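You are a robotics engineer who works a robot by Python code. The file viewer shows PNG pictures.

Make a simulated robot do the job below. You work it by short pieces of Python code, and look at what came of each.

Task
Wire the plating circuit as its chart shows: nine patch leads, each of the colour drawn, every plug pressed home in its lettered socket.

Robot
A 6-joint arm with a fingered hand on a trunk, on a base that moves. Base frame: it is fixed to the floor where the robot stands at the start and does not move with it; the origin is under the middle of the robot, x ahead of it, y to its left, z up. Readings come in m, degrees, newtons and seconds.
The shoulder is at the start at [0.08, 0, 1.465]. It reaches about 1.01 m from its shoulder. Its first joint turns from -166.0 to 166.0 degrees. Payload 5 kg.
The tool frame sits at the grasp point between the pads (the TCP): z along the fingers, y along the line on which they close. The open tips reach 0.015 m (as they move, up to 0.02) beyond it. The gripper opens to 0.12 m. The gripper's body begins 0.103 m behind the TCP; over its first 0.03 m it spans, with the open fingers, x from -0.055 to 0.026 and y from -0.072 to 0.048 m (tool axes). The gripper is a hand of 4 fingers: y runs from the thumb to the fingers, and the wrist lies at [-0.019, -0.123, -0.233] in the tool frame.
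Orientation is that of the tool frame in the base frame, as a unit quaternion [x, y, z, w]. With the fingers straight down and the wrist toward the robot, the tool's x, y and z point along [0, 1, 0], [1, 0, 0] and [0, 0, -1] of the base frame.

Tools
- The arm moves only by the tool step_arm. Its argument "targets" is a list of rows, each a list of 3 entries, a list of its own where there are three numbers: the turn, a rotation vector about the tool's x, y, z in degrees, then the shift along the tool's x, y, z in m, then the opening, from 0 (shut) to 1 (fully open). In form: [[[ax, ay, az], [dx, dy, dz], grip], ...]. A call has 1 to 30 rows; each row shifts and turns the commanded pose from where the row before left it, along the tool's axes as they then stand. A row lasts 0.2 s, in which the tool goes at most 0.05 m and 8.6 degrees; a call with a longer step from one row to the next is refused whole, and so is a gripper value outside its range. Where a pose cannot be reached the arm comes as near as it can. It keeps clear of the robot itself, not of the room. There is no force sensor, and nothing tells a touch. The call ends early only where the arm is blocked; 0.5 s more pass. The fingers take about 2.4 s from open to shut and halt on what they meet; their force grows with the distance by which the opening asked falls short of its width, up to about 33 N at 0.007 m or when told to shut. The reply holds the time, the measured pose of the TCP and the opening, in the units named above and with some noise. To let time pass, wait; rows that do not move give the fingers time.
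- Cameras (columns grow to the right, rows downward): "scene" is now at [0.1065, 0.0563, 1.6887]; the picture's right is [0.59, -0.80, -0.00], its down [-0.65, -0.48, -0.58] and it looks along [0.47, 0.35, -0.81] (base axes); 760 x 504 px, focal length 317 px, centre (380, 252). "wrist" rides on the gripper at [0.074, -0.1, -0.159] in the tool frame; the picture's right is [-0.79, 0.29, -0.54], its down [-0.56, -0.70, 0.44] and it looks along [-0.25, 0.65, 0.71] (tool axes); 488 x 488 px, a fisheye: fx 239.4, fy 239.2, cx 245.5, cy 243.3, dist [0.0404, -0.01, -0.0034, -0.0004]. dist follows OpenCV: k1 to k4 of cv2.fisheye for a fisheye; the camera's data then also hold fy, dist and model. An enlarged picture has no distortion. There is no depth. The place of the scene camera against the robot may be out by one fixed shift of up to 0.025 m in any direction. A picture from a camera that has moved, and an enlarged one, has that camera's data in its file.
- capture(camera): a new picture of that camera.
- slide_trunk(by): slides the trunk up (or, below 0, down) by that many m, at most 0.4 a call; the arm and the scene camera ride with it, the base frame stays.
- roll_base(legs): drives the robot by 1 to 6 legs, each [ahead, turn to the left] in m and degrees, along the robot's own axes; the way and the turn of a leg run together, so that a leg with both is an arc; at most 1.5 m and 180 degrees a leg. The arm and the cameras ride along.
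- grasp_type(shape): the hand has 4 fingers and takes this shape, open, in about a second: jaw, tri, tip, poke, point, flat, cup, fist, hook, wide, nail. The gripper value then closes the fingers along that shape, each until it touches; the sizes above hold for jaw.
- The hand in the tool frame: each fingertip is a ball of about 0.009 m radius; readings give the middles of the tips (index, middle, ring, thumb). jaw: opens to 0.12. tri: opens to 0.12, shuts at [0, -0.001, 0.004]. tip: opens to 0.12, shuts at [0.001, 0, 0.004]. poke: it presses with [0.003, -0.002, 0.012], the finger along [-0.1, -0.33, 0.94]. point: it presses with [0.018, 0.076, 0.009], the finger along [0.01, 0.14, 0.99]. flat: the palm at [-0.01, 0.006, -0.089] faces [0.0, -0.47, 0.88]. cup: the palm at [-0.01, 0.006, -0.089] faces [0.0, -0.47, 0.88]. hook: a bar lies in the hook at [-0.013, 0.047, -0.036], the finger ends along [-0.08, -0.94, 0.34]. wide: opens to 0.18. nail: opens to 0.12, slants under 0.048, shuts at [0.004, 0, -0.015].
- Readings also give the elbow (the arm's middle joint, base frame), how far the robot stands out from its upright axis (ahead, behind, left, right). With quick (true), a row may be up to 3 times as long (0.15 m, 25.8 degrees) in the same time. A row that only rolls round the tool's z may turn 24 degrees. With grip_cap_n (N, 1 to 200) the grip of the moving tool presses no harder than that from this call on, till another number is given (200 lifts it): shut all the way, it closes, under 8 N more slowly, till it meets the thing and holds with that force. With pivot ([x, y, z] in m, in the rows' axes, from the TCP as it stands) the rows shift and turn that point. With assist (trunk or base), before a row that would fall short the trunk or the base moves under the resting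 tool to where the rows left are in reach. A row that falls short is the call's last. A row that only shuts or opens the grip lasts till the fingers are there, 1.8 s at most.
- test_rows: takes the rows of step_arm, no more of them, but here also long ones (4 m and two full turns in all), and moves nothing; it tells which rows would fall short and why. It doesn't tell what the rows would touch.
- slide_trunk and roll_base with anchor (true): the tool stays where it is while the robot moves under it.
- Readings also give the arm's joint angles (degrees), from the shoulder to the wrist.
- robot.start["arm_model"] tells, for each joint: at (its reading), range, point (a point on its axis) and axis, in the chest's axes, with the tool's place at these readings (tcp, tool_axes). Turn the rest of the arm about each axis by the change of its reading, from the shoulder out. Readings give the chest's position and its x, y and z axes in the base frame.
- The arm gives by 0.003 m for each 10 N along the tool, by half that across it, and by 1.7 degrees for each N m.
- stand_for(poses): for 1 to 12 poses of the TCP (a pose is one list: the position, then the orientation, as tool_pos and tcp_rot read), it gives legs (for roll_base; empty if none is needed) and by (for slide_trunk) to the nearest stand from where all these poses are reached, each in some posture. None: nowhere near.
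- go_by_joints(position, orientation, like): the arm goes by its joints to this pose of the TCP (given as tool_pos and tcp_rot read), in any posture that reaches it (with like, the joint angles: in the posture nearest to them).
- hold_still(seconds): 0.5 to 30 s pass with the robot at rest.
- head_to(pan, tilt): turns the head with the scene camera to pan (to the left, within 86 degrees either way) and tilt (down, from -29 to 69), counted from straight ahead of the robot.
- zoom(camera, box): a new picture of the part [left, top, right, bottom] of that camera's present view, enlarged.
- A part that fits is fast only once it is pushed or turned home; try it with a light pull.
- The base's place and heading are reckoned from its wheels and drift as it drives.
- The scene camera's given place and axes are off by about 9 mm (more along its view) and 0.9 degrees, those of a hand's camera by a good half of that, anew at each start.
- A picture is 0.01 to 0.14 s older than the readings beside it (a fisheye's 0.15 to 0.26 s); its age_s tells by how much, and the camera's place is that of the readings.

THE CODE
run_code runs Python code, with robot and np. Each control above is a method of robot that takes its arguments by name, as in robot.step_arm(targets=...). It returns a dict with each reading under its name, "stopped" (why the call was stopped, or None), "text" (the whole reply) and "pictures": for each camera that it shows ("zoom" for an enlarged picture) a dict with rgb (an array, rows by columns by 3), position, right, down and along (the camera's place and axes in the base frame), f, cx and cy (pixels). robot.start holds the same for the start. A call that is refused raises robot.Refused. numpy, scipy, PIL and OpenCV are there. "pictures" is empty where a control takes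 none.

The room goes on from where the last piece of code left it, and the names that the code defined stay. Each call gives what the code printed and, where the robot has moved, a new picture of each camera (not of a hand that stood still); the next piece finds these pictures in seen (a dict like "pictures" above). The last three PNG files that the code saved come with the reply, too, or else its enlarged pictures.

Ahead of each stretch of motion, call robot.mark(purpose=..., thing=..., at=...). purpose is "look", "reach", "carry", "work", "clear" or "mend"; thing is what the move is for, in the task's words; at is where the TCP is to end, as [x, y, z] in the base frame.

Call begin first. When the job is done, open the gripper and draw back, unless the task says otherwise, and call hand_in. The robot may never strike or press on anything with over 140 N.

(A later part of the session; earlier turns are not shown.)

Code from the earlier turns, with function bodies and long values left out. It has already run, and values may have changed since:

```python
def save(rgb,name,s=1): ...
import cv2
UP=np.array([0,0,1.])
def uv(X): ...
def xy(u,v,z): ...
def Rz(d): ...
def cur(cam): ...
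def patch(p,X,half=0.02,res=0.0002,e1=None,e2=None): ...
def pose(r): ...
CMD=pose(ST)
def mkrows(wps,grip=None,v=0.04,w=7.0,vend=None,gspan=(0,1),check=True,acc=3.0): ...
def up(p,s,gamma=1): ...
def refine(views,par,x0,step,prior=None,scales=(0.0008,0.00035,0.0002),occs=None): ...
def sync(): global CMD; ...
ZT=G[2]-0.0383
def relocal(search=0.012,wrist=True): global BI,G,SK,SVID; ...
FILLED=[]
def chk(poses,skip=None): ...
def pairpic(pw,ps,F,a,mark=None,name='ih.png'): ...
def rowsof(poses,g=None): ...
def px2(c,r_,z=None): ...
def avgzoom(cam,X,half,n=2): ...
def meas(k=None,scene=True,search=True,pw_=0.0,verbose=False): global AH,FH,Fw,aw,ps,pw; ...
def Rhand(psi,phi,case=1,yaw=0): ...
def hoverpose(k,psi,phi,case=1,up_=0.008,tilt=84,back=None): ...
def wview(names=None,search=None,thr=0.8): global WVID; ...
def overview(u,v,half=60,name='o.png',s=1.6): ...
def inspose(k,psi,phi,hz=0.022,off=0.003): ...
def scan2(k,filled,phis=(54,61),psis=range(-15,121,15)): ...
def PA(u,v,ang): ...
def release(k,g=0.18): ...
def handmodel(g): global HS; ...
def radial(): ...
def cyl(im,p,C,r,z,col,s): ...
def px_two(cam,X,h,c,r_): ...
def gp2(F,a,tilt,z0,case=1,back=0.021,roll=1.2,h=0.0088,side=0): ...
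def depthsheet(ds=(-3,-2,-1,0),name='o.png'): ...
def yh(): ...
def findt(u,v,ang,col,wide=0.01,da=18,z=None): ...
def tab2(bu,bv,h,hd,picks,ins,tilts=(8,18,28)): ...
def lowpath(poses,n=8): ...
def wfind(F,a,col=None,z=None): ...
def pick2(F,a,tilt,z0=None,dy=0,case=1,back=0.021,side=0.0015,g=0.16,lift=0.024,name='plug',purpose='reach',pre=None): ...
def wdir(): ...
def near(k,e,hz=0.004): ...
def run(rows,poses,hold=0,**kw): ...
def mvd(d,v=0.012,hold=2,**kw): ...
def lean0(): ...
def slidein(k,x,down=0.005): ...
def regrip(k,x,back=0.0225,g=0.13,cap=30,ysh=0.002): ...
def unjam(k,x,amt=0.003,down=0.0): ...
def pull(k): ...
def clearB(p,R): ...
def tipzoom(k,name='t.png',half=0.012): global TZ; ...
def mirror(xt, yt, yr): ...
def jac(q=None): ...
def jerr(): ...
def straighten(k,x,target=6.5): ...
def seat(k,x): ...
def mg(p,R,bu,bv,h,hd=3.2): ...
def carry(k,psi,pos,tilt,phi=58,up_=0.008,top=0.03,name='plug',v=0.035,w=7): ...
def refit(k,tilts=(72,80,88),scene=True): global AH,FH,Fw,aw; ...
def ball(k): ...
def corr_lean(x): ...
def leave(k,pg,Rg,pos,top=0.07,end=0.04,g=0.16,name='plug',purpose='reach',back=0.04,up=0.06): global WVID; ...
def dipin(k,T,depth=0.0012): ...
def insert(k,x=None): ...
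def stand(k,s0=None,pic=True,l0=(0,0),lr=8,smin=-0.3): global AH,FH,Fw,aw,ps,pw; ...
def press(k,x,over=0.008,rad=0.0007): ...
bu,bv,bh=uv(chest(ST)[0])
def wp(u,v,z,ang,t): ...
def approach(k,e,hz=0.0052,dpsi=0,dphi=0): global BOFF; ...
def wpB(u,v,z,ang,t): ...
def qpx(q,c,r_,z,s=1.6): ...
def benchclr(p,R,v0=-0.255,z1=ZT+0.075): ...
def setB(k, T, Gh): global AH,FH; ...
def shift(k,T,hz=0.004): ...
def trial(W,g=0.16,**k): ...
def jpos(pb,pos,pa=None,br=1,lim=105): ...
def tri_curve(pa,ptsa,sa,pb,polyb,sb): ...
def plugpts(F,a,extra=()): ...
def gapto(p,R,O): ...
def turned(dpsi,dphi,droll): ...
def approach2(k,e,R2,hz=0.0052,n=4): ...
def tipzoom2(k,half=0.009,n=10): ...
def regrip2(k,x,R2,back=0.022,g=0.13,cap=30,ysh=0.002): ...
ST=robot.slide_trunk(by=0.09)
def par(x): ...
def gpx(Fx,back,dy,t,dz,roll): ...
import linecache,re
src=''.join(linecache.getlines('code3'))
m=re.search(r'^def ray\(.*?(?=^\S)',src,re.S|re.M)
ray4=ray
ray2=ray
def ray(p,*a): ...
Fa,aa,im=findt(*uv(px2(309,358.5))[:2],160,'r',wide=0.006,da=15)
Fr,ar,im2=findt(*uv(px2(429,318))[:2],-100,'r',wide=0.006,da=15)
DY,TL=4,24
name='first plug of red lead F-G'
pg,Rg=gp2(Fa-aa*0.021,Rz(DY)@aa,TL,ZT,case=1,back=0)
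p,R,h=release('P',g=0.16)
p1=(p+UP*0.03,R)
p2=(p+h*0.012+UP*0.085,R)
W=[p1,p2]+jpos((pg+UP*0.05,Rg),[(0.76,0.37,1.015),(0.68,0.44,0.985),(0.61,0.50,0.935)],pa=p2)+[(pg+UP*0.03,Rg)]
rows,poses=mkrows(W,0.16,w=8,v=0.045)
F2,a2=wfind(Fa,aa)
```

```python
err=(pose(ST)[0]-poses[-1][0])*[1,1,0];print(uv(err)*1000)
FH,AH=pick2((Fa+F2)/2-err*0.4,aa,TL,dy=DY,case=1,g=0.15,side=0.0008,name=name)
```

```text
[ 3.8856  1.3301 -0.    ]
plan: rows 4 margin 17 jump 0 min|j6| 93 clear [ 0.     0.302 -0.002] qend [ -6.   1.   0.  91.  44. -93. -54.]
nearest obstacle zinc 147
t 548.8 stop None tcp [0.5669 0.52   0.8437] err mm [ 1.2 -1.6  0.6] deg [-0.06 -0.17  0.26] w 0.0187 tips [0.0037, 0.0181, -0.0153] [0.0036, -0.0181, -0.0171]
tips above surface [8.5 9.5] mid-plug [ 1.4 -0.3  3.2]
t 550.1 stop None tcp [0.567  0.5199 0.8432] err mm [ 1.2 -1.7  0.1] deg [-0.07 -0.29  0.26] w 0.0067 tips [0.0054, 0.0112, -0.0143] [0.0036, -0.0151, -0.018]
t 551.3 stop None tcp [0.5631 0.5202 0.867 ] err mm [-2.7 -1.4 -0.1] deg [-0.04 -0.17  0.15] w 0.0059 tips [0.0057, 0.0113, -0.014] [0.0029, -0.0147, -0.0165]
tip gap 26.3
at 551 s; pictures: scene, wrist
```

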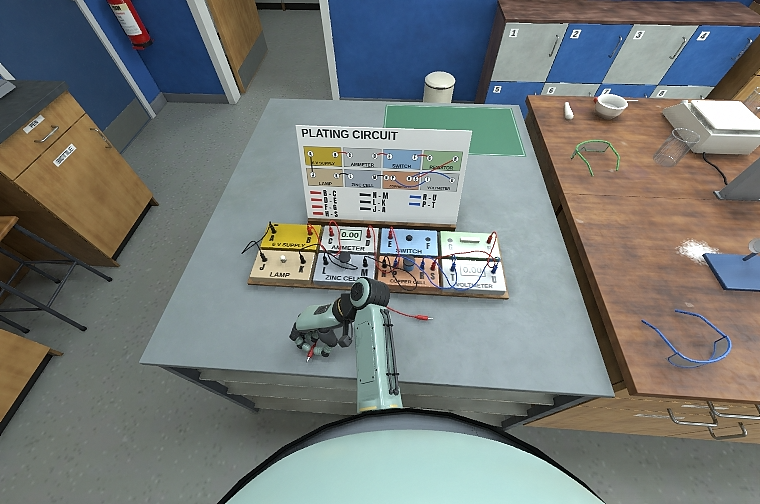

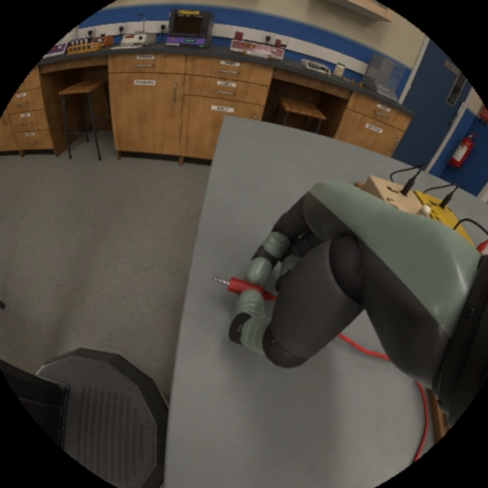

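```python
for P_ in [(0.60,0.30,1.22),(0.60,0.22,1.22),(0.63,0.25,1.22)]:
    for phi in (66,85,100):
        print(P_,phi,[(psi,mg(xy(*P_),Rhand(psi,phi,1),bu,bv,1.48)) for psi in (70,90,110,130)])
```

```text
(0.6, 0.3, 1.22) 66 [(70, '-17[J2 -23 J4 164]'), (90, '-9[J2 -10 J4 156]'), (110, '1[J2 1 J4 144]'), (130, '-9[J2 11 J4 131]')]
(0.6, 0.3, 1.22) 85 [(70, '-22[J2 -39 J4 156]'), (90, '-7[J2 -23 J4 149]'), (110, '8[J2 -9 J4 139]'), (130, '-2[J2 3 J4 126]')]
(0.6, 0.3, 1.22) 100 [(70, '-26[J2 -43 J4 147]'), (90, '-12[J2 -28 J4 141]'), (110, '3[J2 -14 J4 131]'), (130, '1[J2 -1 J4 119]')]
(0.6, 0.22, 1.22) 66 [(70, '-11[J2 -13 J4 158]'), (90, '-0[J2 -1 J4 147]'), (110, '-5[J2 9 J4 135]'), (130, '-15[J2 17 J4 122]')]
(0.6, 0.22, 1.22) 85 [(70, '-11[J2 -27 J4 152]'), (90, '4[J2 -12 J4 142]'), (110, '2[J2 0 J4 129]'), (130, '-9[J2 11 J4 116]')]
(0.6, 0.22, 1.22) 100 [(70, '-16[J2 -32 J4 143]'), (90, '-1[J2 -17 J4 134]'), (110, '6[J2 -4 J4 122]'), (130, '-6[J2 7 J4 109]')]
(0.63, 0.25, 1.22) 66 [(70, '-11[J2 -13 J4 158]'), (90, '-1[J2 -2 J4 148]'), (110, '-0[J2 8 J4 135]'), (130, '-11[J2 17 J4 122]')]
(0.63, 0.25, 1.22) 85 [(70, '-11[J2 -28 J4 152]'), (90, '3[J2 -14 J4 143]'), (110, '8[J2 -1 J4 130]'), (130, '-5[J2 10 J4 116]')]
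(0.63, 0.25, 1.22) 100 [(70, '-16[J2 -33 J4 143]'), (90, '-2[J2 -19 J4 135]'), (110, '11[J2 -5 J4 124]'), (130, '-1[J2 7 J4 110]')]
at 551 s; pictures: none, as the robot has not moved
```

```python
top=(xy(0.615,0.25,1.225),Rhand(105,84,1));print(mg(*top,bu,bv,1.55))
robot.mark(purpose='carry',thing=name+' to socket G',at=(SK['G']+UP*0.035).tolist())
ST=robot.slide_trunk(by=0.07);sync();WVID=None
W=jpos(top,[(0.585,0.47,1.04),(0.60,0.39,1.13),(0.61,0.31,1.19)])
rows,poses=mkrows(W,None,w=8,v=0.04);lowpath(poses);print(uv(top[1]@AH))
run(rows,poses,hold=4)
```

```text
7[J2 -10 J4 128]
plan: rows 18 margin 6 jump 1 min|j6| 95 clear [0.094 0.309 0.092] qend [  58.  -10.    0.  128.   94. -107. -148.]
(0.56 0.52 0.059) (0.57 0.50 0.098) (0.59 0.46 0.150) (0.59 0.42 0.195) (0.60 0.38 0.232) (0.61 0.34 0.262) (0.61 0.30 0.262) (0.61 0.27 0.258) (0.61 0.25 0.256)
[ 0.2985  0.08   -0.9511]
t 557.2 stop None tcp [0.6168 0.2489 1.2244] err mm [ 1.8 -1.1 -0.6] deg [-0.28  0.35  0.26] w 0.0052 tips [0.0057, 0.0113, -0.014] [0.0043, -0.0139, -0.0168]
at 557 s; pictures: scene, wrist
```

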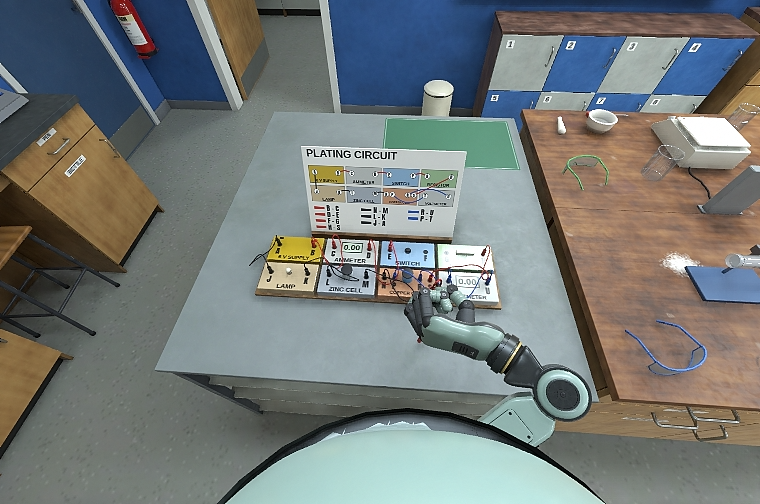

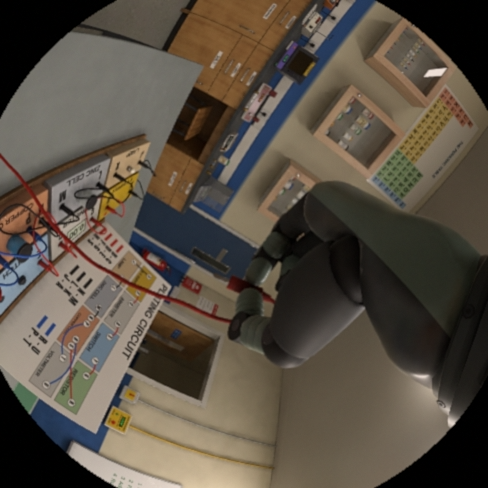

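```python
r=robot.zoom(camera='scene',box=[385,300,455,360]);z=r['pictures']['zoom'];save(up(z,1.2,.85),'o.png')
print(uv(px2(418.5,342,ZT)))
```

```text
[0.6366 0.2356 0.851 ]
at 562 s; pictures: o.png
```

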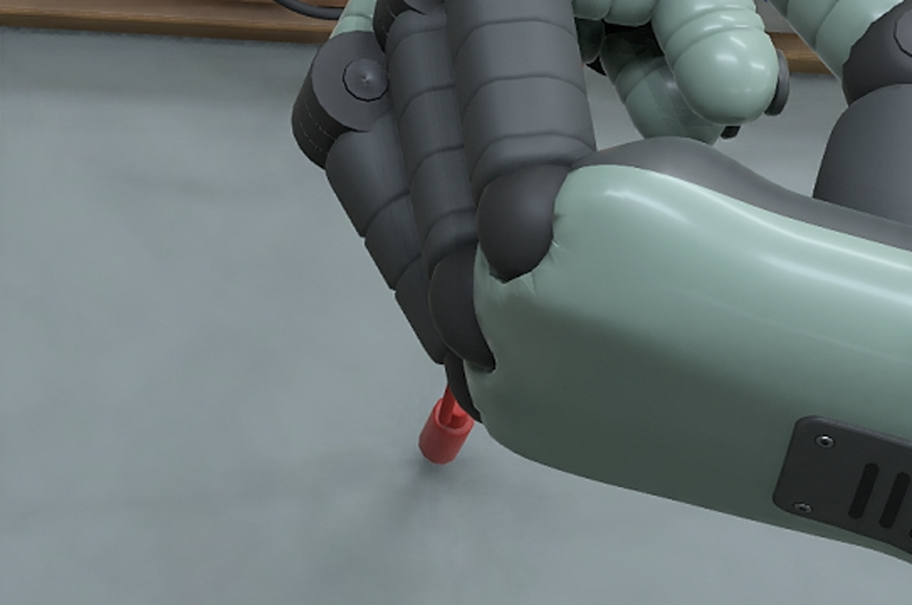

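```python
sync()
ph,Rh=hoverpose('G',45,54,tilt=68,up_=0.009)
W=jpos((ph+UP*0.04,Rh),[(0.67,0.235,1.17),(0.74,0.21,1.115),(0.82,0.185,1.07),(0.89,0.155,1.025)])+[(ph,Rh)]
rows,poses=mkrows(W,None,w=7,v=0.032);lowpath(poses);assert chk(poses)>0
run(rows,poses,hold=2);WVID=None
q=overview(0.78,0.2,70)
```

```text
plan: rows 19 margin 6 jump 0 min|j6| 22 clear [0.034 0.032 0.033] qend [  19.   19.    0.   61.   34.  -22. -105.]
(0.62 0.25 0.254) (0.64 0.24 0.241) (0.68 0.23 0.225) (0.73 0.22 0.212) (0.78 0.20 0.196) (0.83 0.18 0.170) (0.88 0.16 0.141) (0.92 0.14 0.100) (0.95 0.13 0.053) (0.95 0.13 0.033)
nearest obstacle res1 31
t 569.0 stop None tcp [0.9489 0.1296 0.9282] err mm [ 0.7 -3.2  1.3] deg [ 0.25 -0.18  0.04] w 0.0041 tips [0.0053, 0.0102, -0.0138] [0.0028, -0.0137, -0.0164]
at 569 s; pictures: scene, wrist, o.png
```

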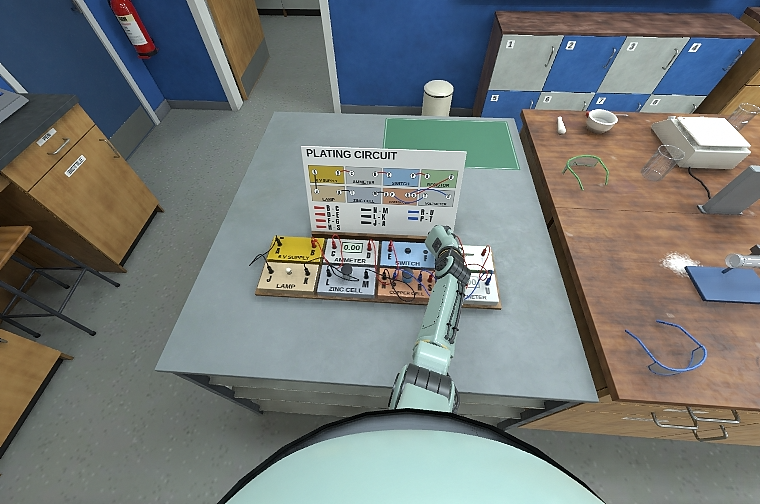

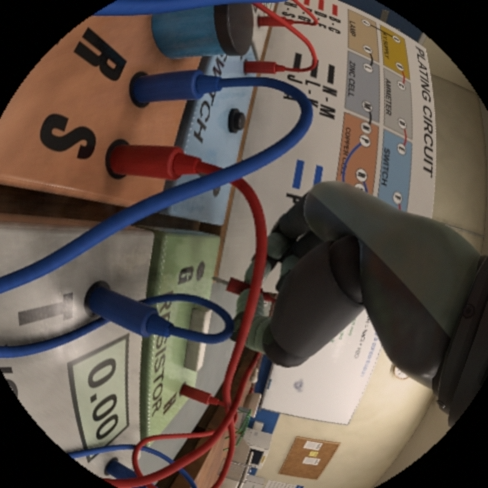

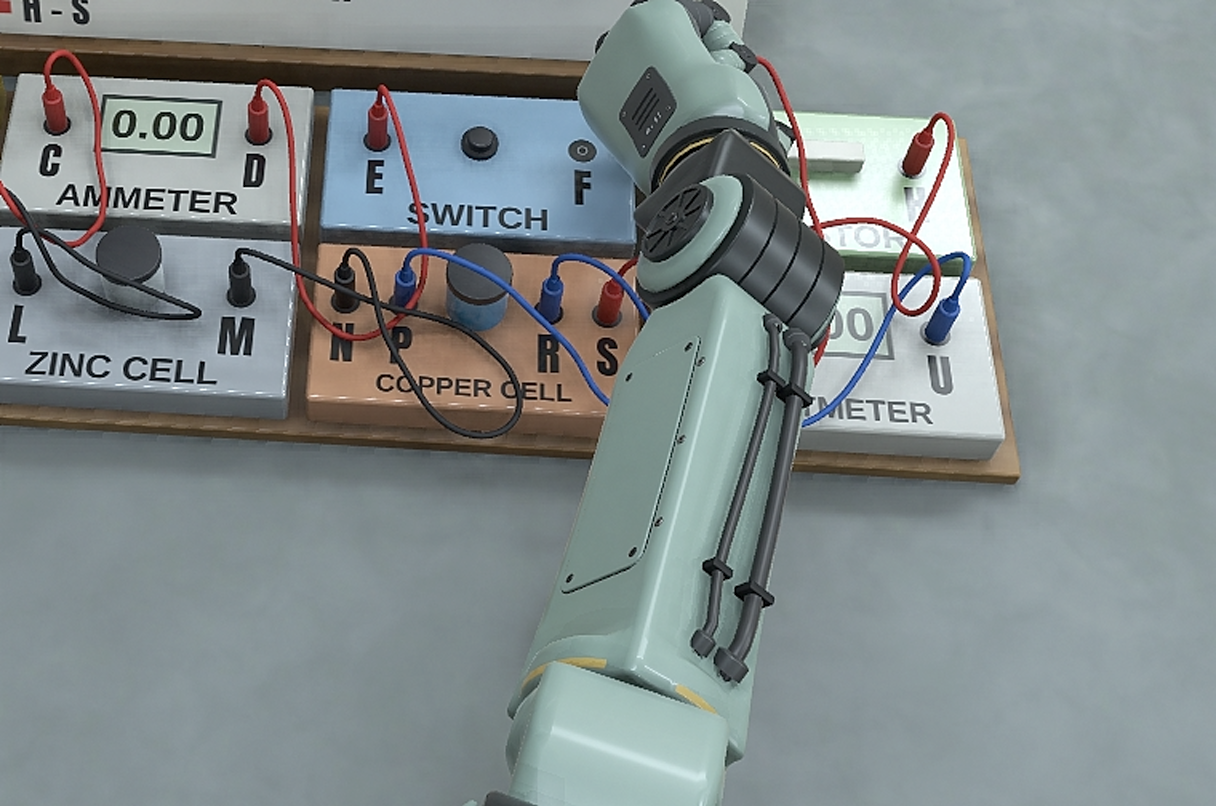

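```python
SCN=False;wview.__defaults__=(None,None,0.75)
e=meas('G',scene=False);e=refit('G',(-12,-4,4,12),scene=False);tipzoom('G',half=0.018)
```

```text
W211 G0.93 res 0.00 [-0.1 -0.1 -0. ] [ 0.01 -0.01  0.  ]
in hand F [20.4 -3.8 -2.8] tilt 72.6 yaw -4.0 tip [33.7 -4.8  1.4] grip back 19.3 off [-2.1 -0.6  6.5]
ball-socket mm [-1.1 -3.  13. ] axis [-0.273  0.174 -0.946] lean 18.9
  30.7 31.4 [-0.  -0.  -0.  -0.  -3.6] tilt 72.6 yaw -4.0 [20.4 -3.8 -2.8]
  30.7 31.4 [-0.   0.   0.   0.  -3.6] tilt 72.6 yaw -4.0 [20.4 -3.8 -2.8]
  30.7 31.4 [-0.   0.   0.   0.  -3.6] tilt 72.6 yaw -4.0 [20.4 -3.8 -2.8]
  30.7 31.4 [-0.   0.   0.   0.  -3.5] tilt 72.6 yaw -4.0 [20.3 -3.8 -2.8]
  30.7 31.4 [-0.   0.   0.   0.  -3.5] tilt 72.6 yaw -4.0 [20.3 -3.8 -2.8]
in hand F [20.4 -3.8 -2.8] tilt 72.6 yaw -4.0 tip [33.7 -4.8  1.4] grip back 19.3 off [-2.1 -0.7  6.5]
ball-socket mm [-1.1 -3.  13. ] lean 18.9
tipzoom: far [ 0.98 -0.22  0.  ] right [-0.22 -0.98  0.  ] elev 21.5
at 569 s; pictures: ih.png, t.png
```

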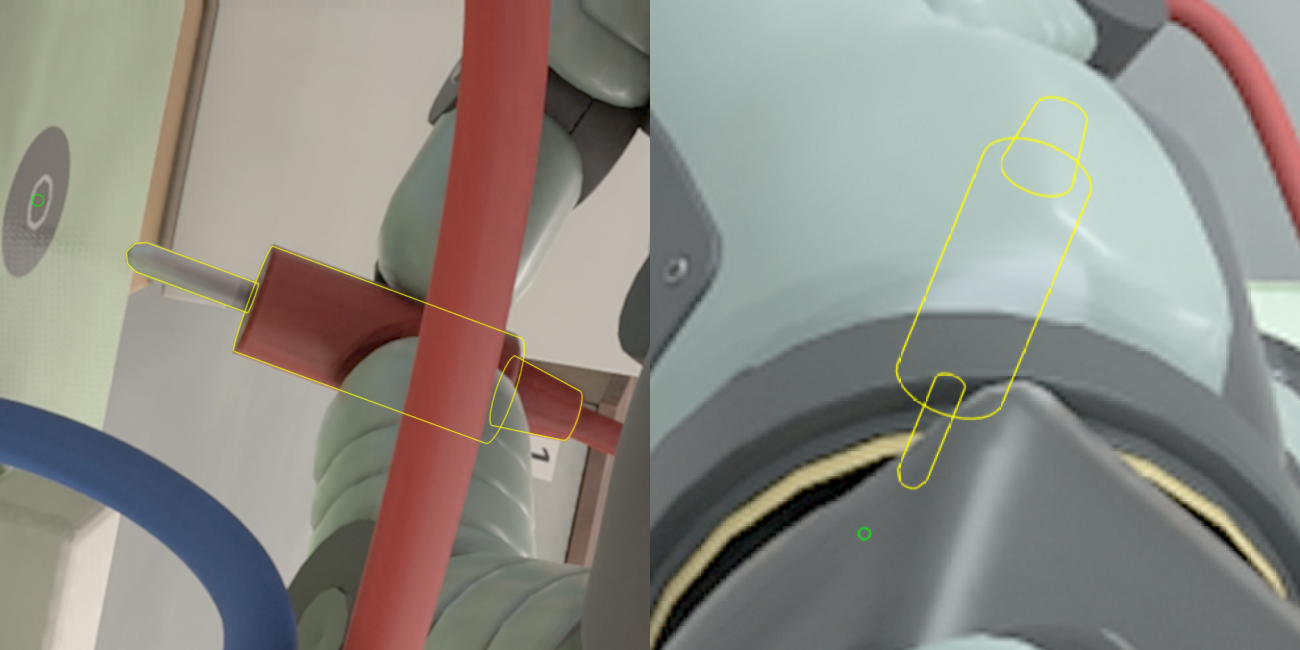

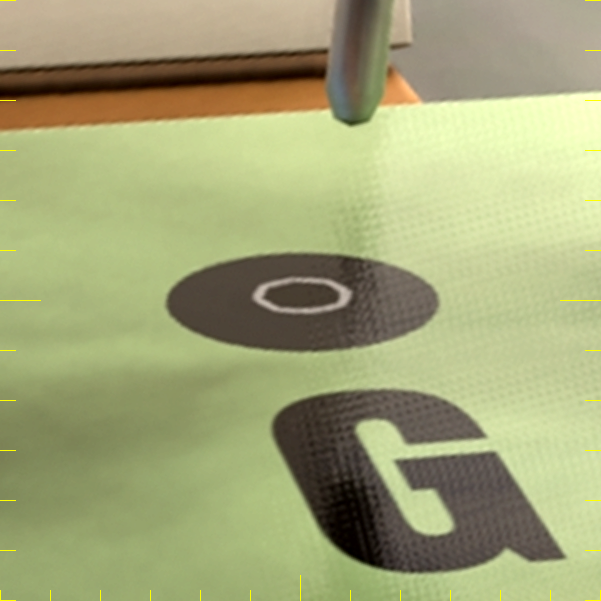

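```python
e=approach('G',e,hz=0.0045)
```

```text
nearest obstacle res1 25
t 569.9 stop None tcp [0.9499 0.1334 0.9204] err mm [-0.1  0.8  0.7] deg [0. 0. 0.] w 0.0041 tips [0.0053, 0.0102, -0.0138] [0.0028, -0.0137, -0.0164]
W212 G0.76 res 0.00 [ 0.3 -0.3  0.1] [0.04 0.04 0.  ]
tipzoom: far [ 0.97 -0.24  0.  ] right [-0.24 -0.97  0.  ] elev 19.1
by readings: far -0.3 right -0.8 height 5.2
at 570 s; pictures: scene, wrist, t.png
```

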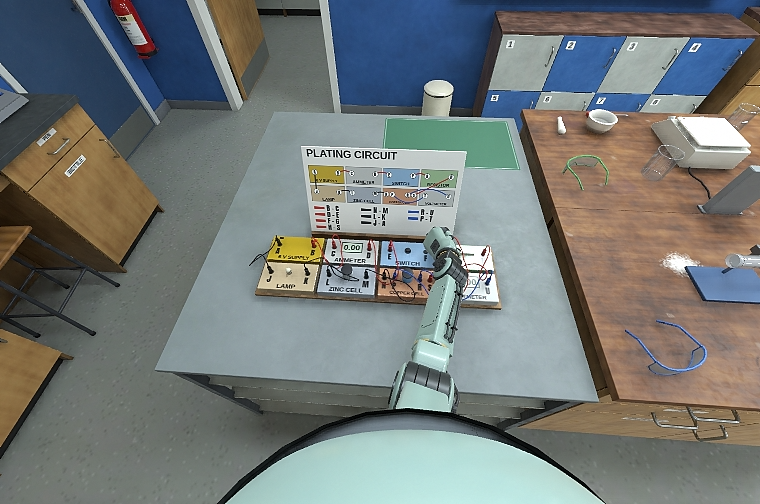

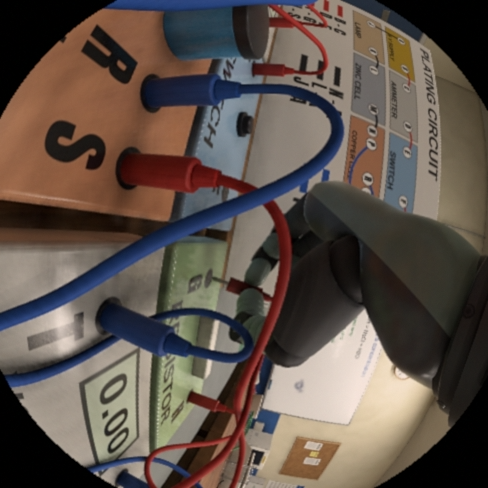

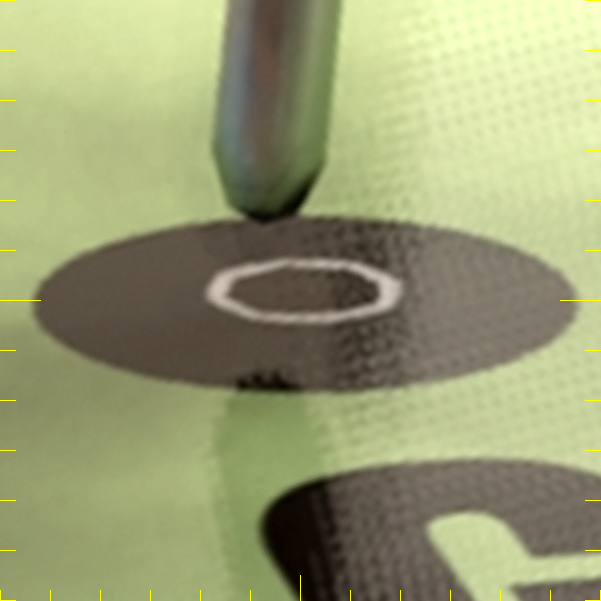

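```python
T=mirror(262,217,368);dipin('G',T,depth=0.0015)
```

```text
by mirror: far 0.7 right -1.1 ball height 4.0 [0.9 0.9 4. ]
t 571.0 stop None tcp [0.9482 0.1333 0.9163] err mm [-0.8  1.6  2.1] deg [0. 0. 0.] w 0.0041 tips [0.0045, 0.0114, -0.0139] [0.0028, -0.0137, -0.0164]
   asked [-0.9 -0.9 -5.5] went [-1.7 -0.2 -4.1]
no sockets
tipzoom: far [ 0.97 -0.24  0.  ] right [-0.24 -0.97  0.  ] elev 17.7
at 571 s; pictures: scene, wrist, t.png
```

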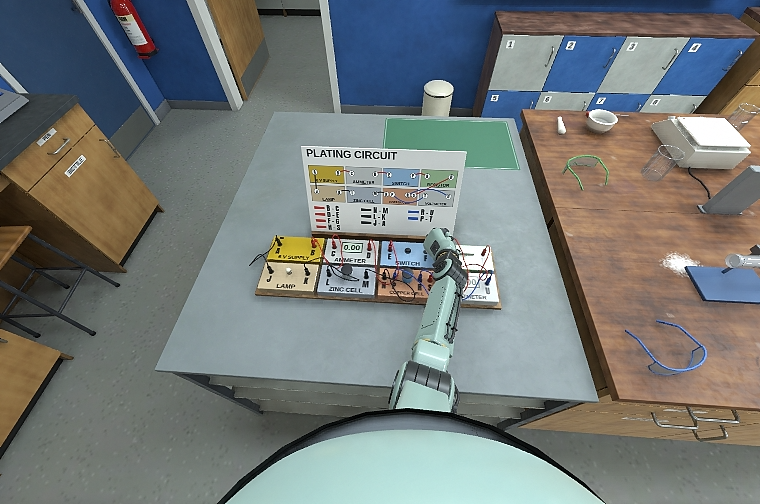

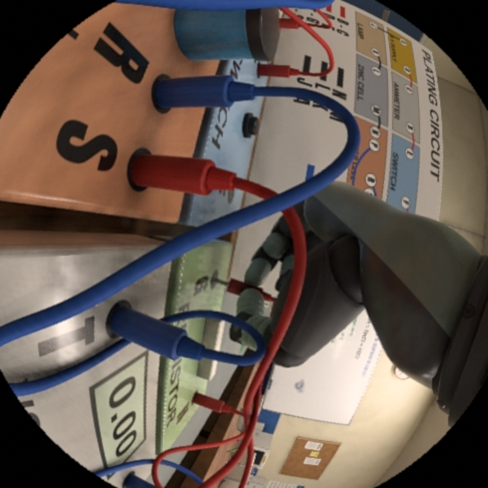

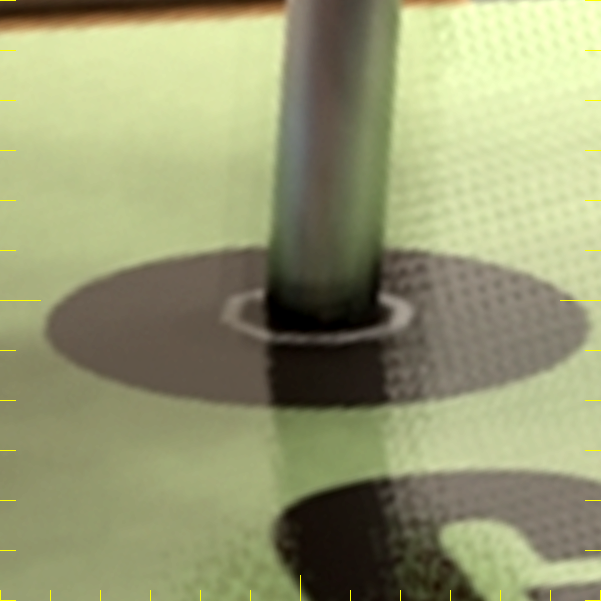

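```python
x=stand('G',12,l0=lean0(),lr=6)
if x[0]<13.3 and np.hypot(x[3],x[4])<1.3: x=straighten('G',x)
```

```text
no sockets
in hand F [19.6 -3.8 -2. ] tilt 70.6 yaw -4.7 tip [32.8 -5.   2.6] grip back 19.6 off [-2.4 -1.1  6.6]
pin showing 11.3 mm, top leans fwd 15.2 left -8.3 deg [ 0.  -0.5] score 40.4
shift [-8.6  5.1 -0. ] down 5.6
nearest obstacle T 22
t 572.5 stop None tcp [0.9411 0.1399 0.913 ] err mm [0.6 3.1 3. ] deg [ 0.02 -0.08  0.11] w 0.0039 tips [0.0055, 0.0101, -0.0148] [0.0014, -0.0138, -0.0158]
no sockets
in hand F [15.7 -2.6  1.8] tilt 54.8 yaw 0.2 tip [27.1 -2.6  9.9] grip back 19.9 off [-4.  -0.8  5.7]
pin showing 9.4 mm, top leans fwd 0.2 left -0.3 deg [-0.1 -0.7] score 37.3
at 573 s; pictures: scene, wrist, ih.png
```

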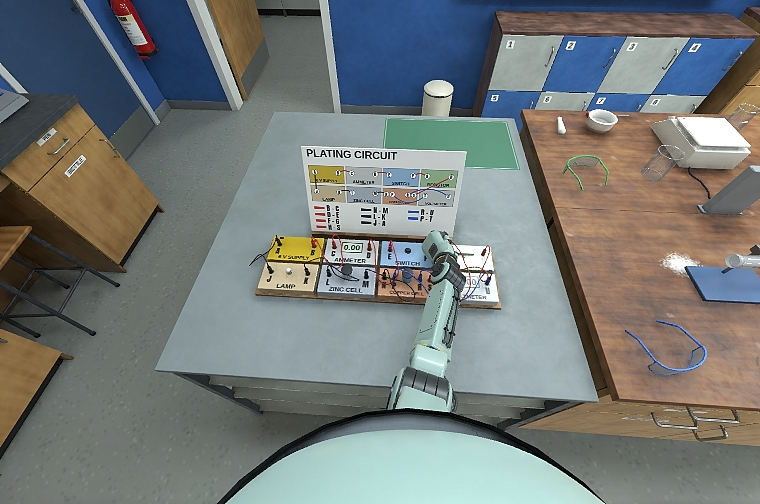

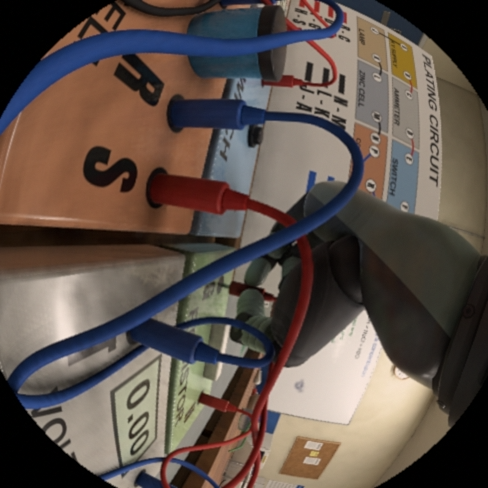

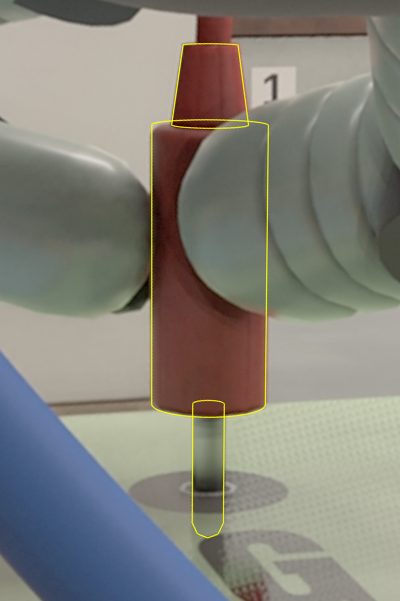

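```python
x[3]=x[4]=0
p_,R_=CMD;c=corr_lean(x);poses=[(p_+c-UP*0.001,R_),(p_+c-UP*0.003,R_)]
run(rowsof(poses),poses,hold=2,grip_cap_n=12)
x2=stand('G',x[0]-2.5,lr=4)
```

```text
t 573.4 stop None tcp [0.9414 0.1384 0.91  ] err mm [1.  1.4 3. ] deg [ 0.04 -0.13  0.14] w 0.0033 tips [0.0055, 0.0101, -0.0148] [0.0014, -0.0138, -0.0158]
no sockets
in hand F [15.8 -2.8  1.9] tilt 56.0 yaw -0.2 tip [27.5 -2.9  9.7] grip back 19.9 off [-4.1 -0.9  6.1]
pin showing 6.6 mm, top leans fwd 1.4 left -1.1 deg [ 0. -0.] score 33.8
at 573 s; pictures: scene, wrist, ih.png
```

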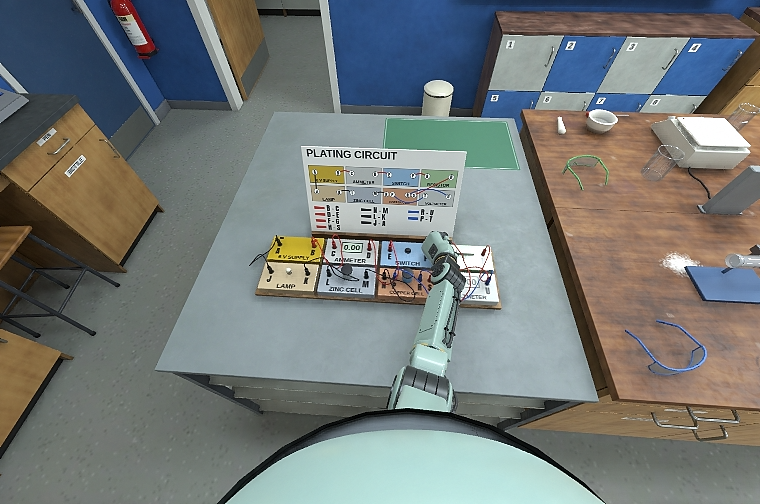

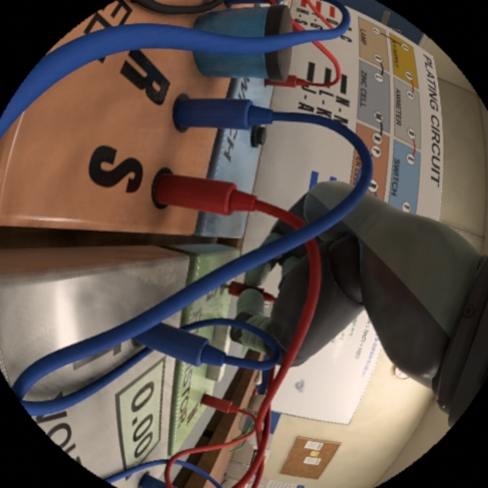

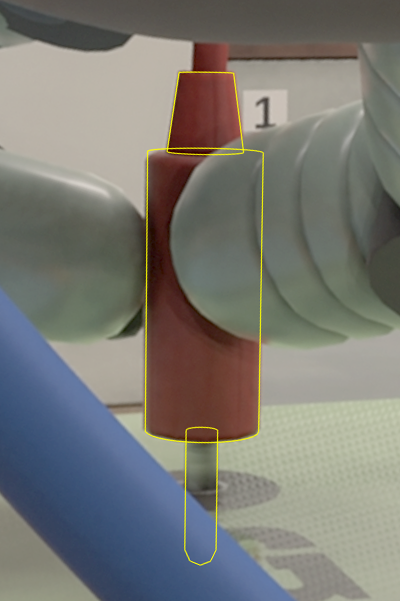

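```python
x=x2;p_,R_=CMD
x=regrip2('G',x,turned(0,-2,0));T=np.array(ST['fingertips']);gap=np.linalg.norm(T[0]-T[3])*1000;print(gap)
if 21<gap<27.5 and np.hypot(x[1],x[2])<6 and x[0]<9:
    x[1]*=0.6;x[2]*=0.6;x[3]=x[4]=0;x=press('G',x)
```

```text
nearest obstacle T 20
t 576.7 stop None tcp [0.9433 0.1345 0.9144] err mm [-0.4  2.6  1.8] deg [-0.07 -0.19  0.14] w 0.0054 tips [0.0054, 0.0122, -0.0149] [0.0027, -0.0123, -0.0168]
   asked [ 3.4 -5.2  6.1] went [ 2.  -4.   4.9]
no sockets
in hand F [21.1 -1.4  0.8] tilt 51.5 yaw -1.4 tip [32.1 -1.7  9.5] grip back 23.7 off [-1.5 -0.8  1.8]
pin showing 6.1 mm, top leans fwd 0.4 left 1.5 deg [0.1 0.4] score 35.0
24.72144817764526
t 578.0 stop None tcp [0.9442 0.1349 0.9067] err mm [1.3 3.4 7.1] deg [-0.18 -0.25  0.48] w 0.0059 tips [0.0054, 0.0116, -0.0146] [0.0014, -0.0112, -0.0183]
no sockets
in hand F [20.5 -2.  -1.7] tilt 54.8 yaw -3.0 tip [31.9 -2.7  6.4] grip back 22.6 off [-1.3 -1.   1.8]
pin showing -0.4 mm, top leans fwd 3.6 left 0.1 deg [0.  0.1] score 23.4
tipzoom: far [ 0.97 -0.23  0.  ] right [-0.23 -0.97  0.  ] elev 15.7
at 578 s; pictures: scene, wrist, ih.png, t.png
```

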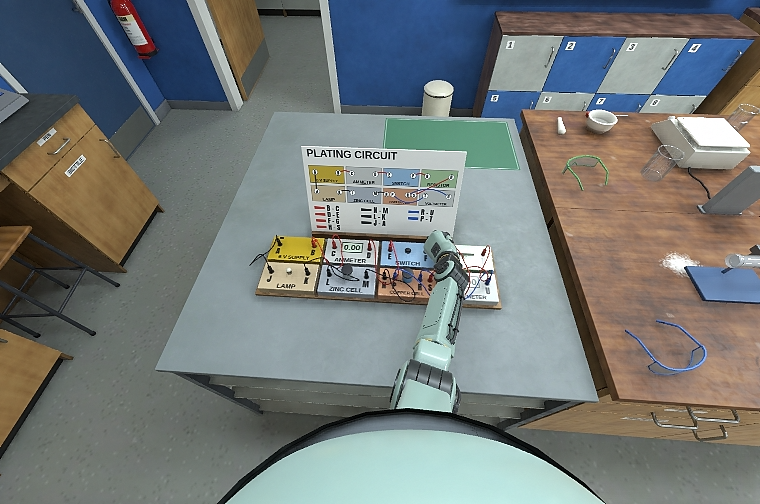

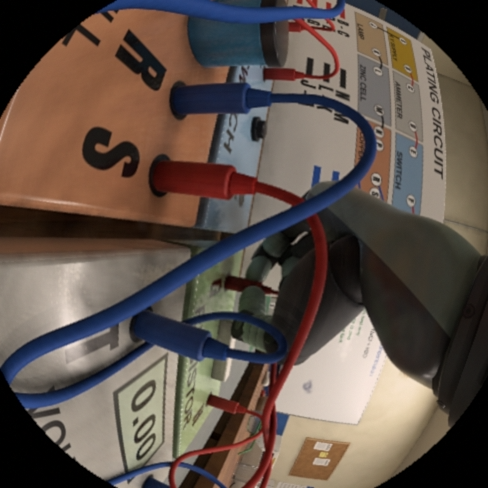

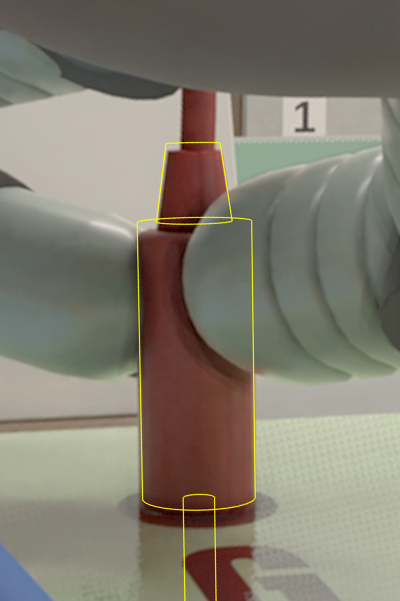

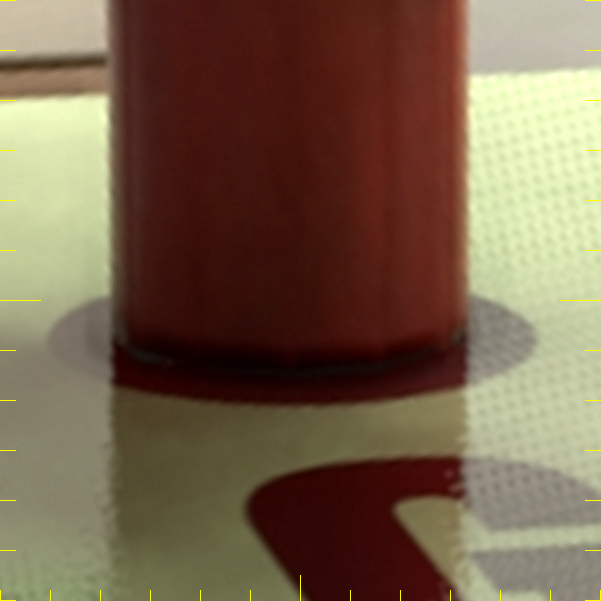

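```python
x=pull('G');tipzoom('G',half=0.01)
def feet(ks,name='feet.png',half=0.011,cam='wrist'):
    ims=[]
    for k in ks:
        X=SK[k]+UP*0.002;p0=cur(cam);D=np.linalg.norm(X-p0['position'])
        try:p=avgzoom(cam,X,int(np.clip(p0['f']*half*1.7/D,12,70)),4)
        except Exception as ex:print(k,ex);continue
        d=X-p['position'];d/=np.linalg.norm(d);e1=np.cross(d,UP);e1/=np.linalg.norm(e1)
        im=patch(p,X,half,half/200,e1,np.cross(d,e1)).astype(np.float32);lo,hi=np.percentile(im,(1,99.5));im=(255*np.clip((im-lo*.8)/(hi-lo*.8),0,1)**0.75).astype(np.uint8).copy()
        cv2.putText(im,'%s el %.0f'%(k,np.degrees(-np.arcsin(d[2]))),(5,25),0,0.8,(255,255,0),2);ims.append(im)
    while len(ims)%3 and len(ims)>3:ims.append(ims[0]*0)
    save(np.vstack([np.hstack(ims[i:i+3]) for i in range(0,len(ims),3)]),name)
feet('RSTH')
```

```text
t 579.7 stop None tcp [0.9439 0.1345 0.9132] err mm [0.2 0.9 1.5] deg [-0.15 -0.07 -0.1 ] w 0.0066 tips [0.0054, 0.0116, -0.0143] [0.0027, -0.0143, -0.0168]
hand rose 6.5
no sockets
in hand F [24.6 -2.   4.5] tilt 54.4 yaw 0.4 tip [36.  -1.9 12.6] grip back 28.4 off [-2.5 -0.8  3.5]
pin showing 0.6 mm, top leans fwd 1.3 left -1.7 deg [-0.1 -1. ] score 22.5
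G holds
tipzoom: far [ 0.97 -0.23  0.  ] right [-0.23 -0.97  0.  ] elev 18.0
at 580 s; pictures: scene, wrist, ih.png, t.png, feet.png
```

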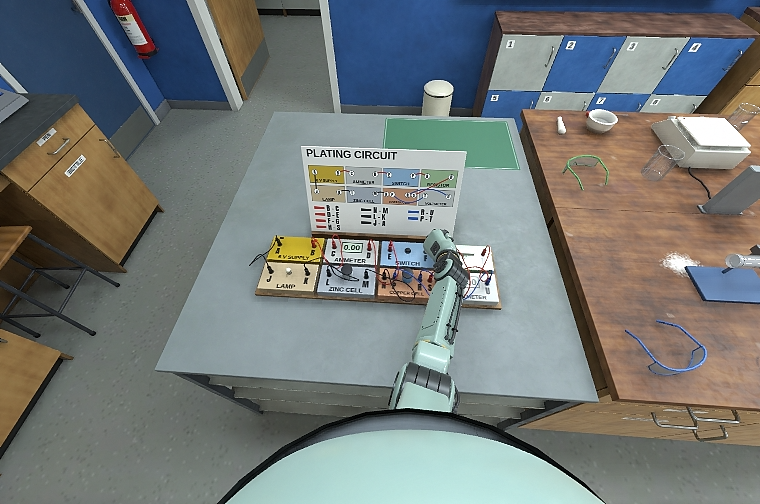

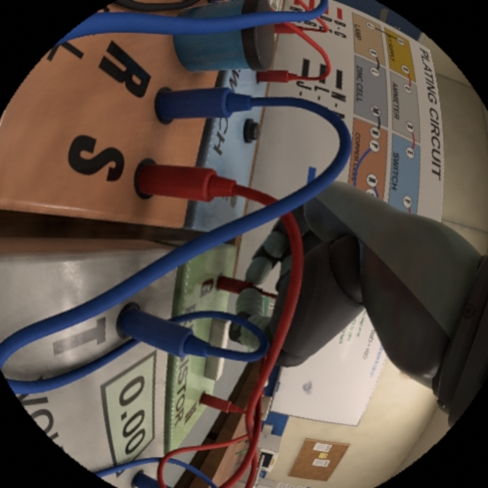

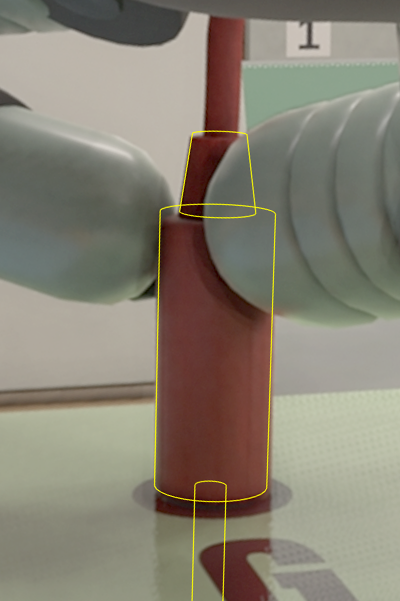

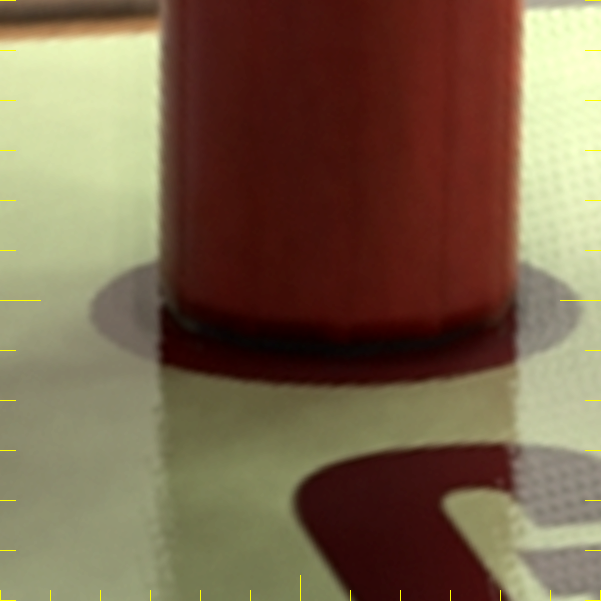

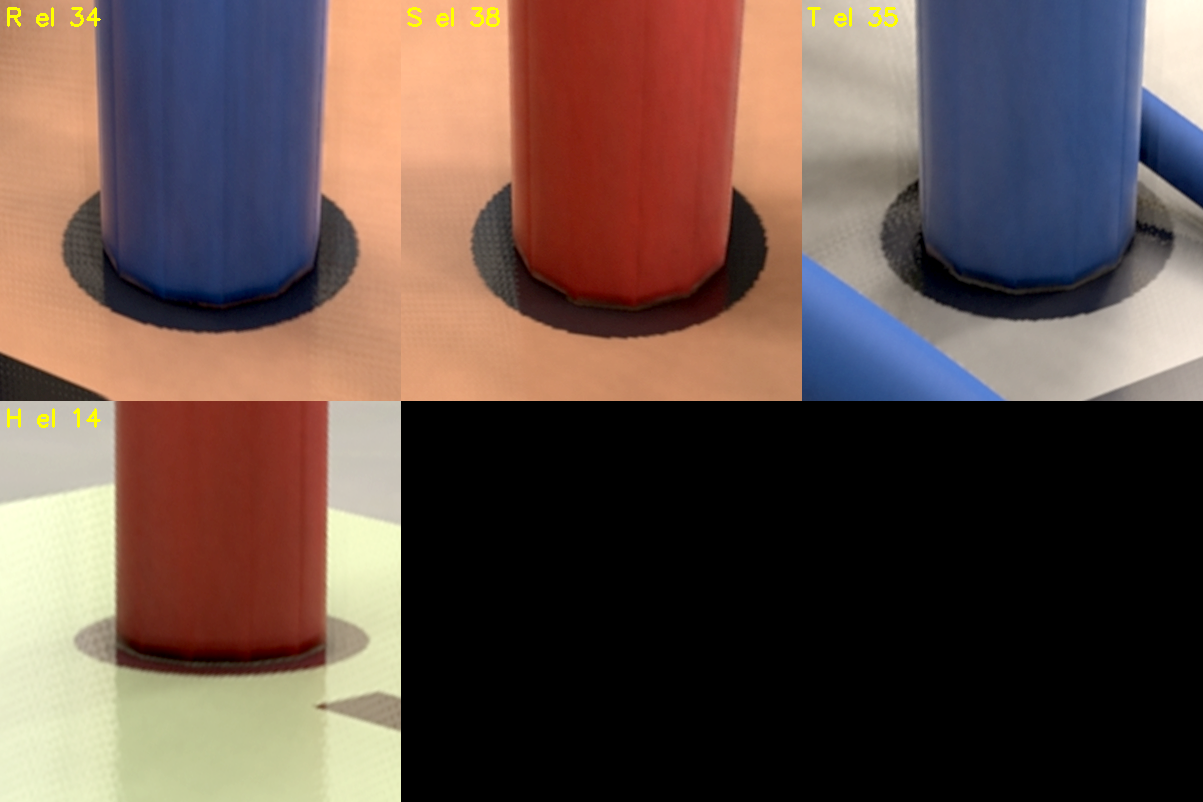

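```python
name='second plug of red lead F-G'
F,a=PA(0.64,0.19,165);pg,Rg=gp2(F-a*0.021,a,20,ZT,case=1,back=0)
p,R,h=release('G',g=0.17);handmodel(0.17)
p1=(p+h*0.003+UP*0.035,R);p2=(p+h*0.02+UP*0.10,R)
Wfull=jpos((pg+UP*0.05,Rg),[(0.85,0.15,1.06),(0.77,0.16,1.05),(0.71,0.17,1.0)],pa=p2)
W=[p1,p2]+Wfull[:3]
rows,poses=mkrows(W,0.15,w=8,v=0.045,gspan=(.4,.9));lowpath(poses);assert chk(poses,'G')>0
robot.mark(purpose='reach',thing=name,at=pg.tolist());run(rows,poses,hold=2);sync();handmodel(0.15);WVID=None
q=overview(0.77,0.17,66)
```

```text
t 581.2 stop None tcp [0.944  0.1344 0.9132] err mm [0.3 0.8 1.5] deg [-0.12  0.03 -0.11] w 0.0205 tips [0.004, 0.0194, -0.0143] [0.002, -0.0208, -0.0173]
plan: rows 13 margin 10 jump 1 min|j6| 22 clear [0.021 0.03  0.02 ] qend [  32.   14.    0.   96.   32. -105.  -82.]
(0.94 0.13 0.025) (0.94 0.14 0.045) (0.94 0.14 0.079) (0.92 0.15 0.117) (0.90 0.15 0.136) (0.88 0.15 0.149) (0.86 0.15 0.160) (0.83 0.15 0.164) (0.79 0.16 0.161) (0.76 0.16 0.149) (0.73 0.17 0.130) (0.72 0.17 0.118) (0.71 0.17 0.113)
nearest obstacle res1 26
t 584.3 stop None tcp [0.7084 0.1717 0.9969] err mm [-1.6  1.7 -3.1] deg [-0.28 -0.27 -0.14] w 0.0193 tips [0.0053, 0.0187, -0.0154] [0.0035, -0.0193, -0.0163]
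at 584 s; pictures: scene, wrist, o.png
```

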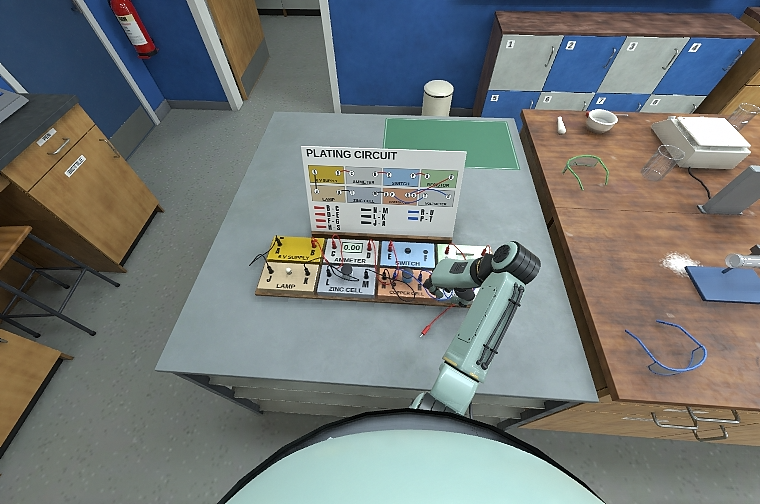

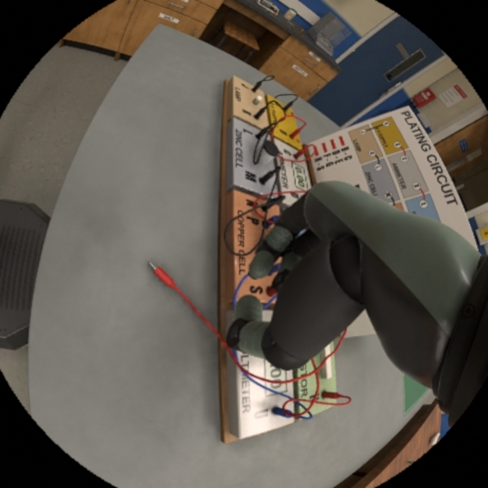

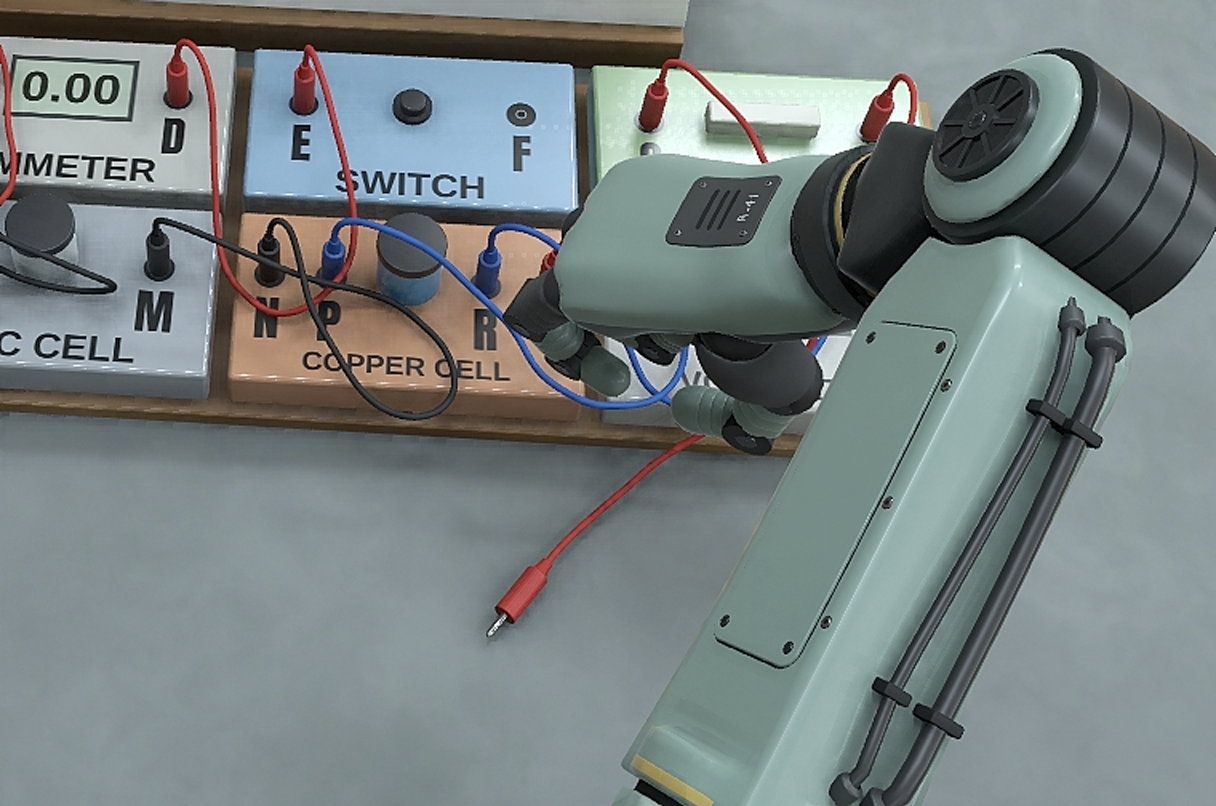

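```python
C=qpx(q,506,613,ZT+0.0065);Cm=C+xy(0.008,-0.008,0)-xy(0,0,0);ps=avgzoom('scene',Cm,21,2);pw=avgzoom('wrist',Cm,26,2);c=uv(C)*1000
def par(x):
    a=PA(0,0,x[2])[1]*np.cos(np.radians(x[3]))-UP*np.sin(np.radians(x[3]));return xy(x[0]/1000,x[1]/1000,ZT+0.0058*np.cos(np.radians(x[3]))+x[4]/1000),a
res=sorted([refine([pw,ps],par,[c[0],c[1],an,pt,0],[1,1,2,2,.5],lambda x:0.5*x[4]**2,(0.0008,0.0004,0.0002),[None,None]) for an in (134,141,148) for pt in (0,8,16)],key=lambda t:-t[1])
for x_,s in res[:3]:print(x_.round(1),round(s,1))
Fb,ab=par(res[0][0]);pairpic(pw,ps,Fb,ab,None);af=ab*[1,1,0];af/=np.linalg.norm(af)
for t in (16,24):
    pr=gp2(Fb-af*0.02,af,t,ZT,case=1,back=0);print(t,mg(*pr,bu,bv,1.55),clearB(*pr))
```

```text
[659.8 222.1 144.5  -3.6  -1.1] 55.4
[659.8 222.1 144.5  -3.6  -1.2] 55.4
[659.8 222.1 144.5  -3.6  -1.1] 55.4
16 25[J2 17 J4 60] module 20.6(26) plate 19.3(24)
24 23[J2 23 J4 48] module 11.4(26) plate 14.3(24)
at 584 s; pictures: ih.png
```

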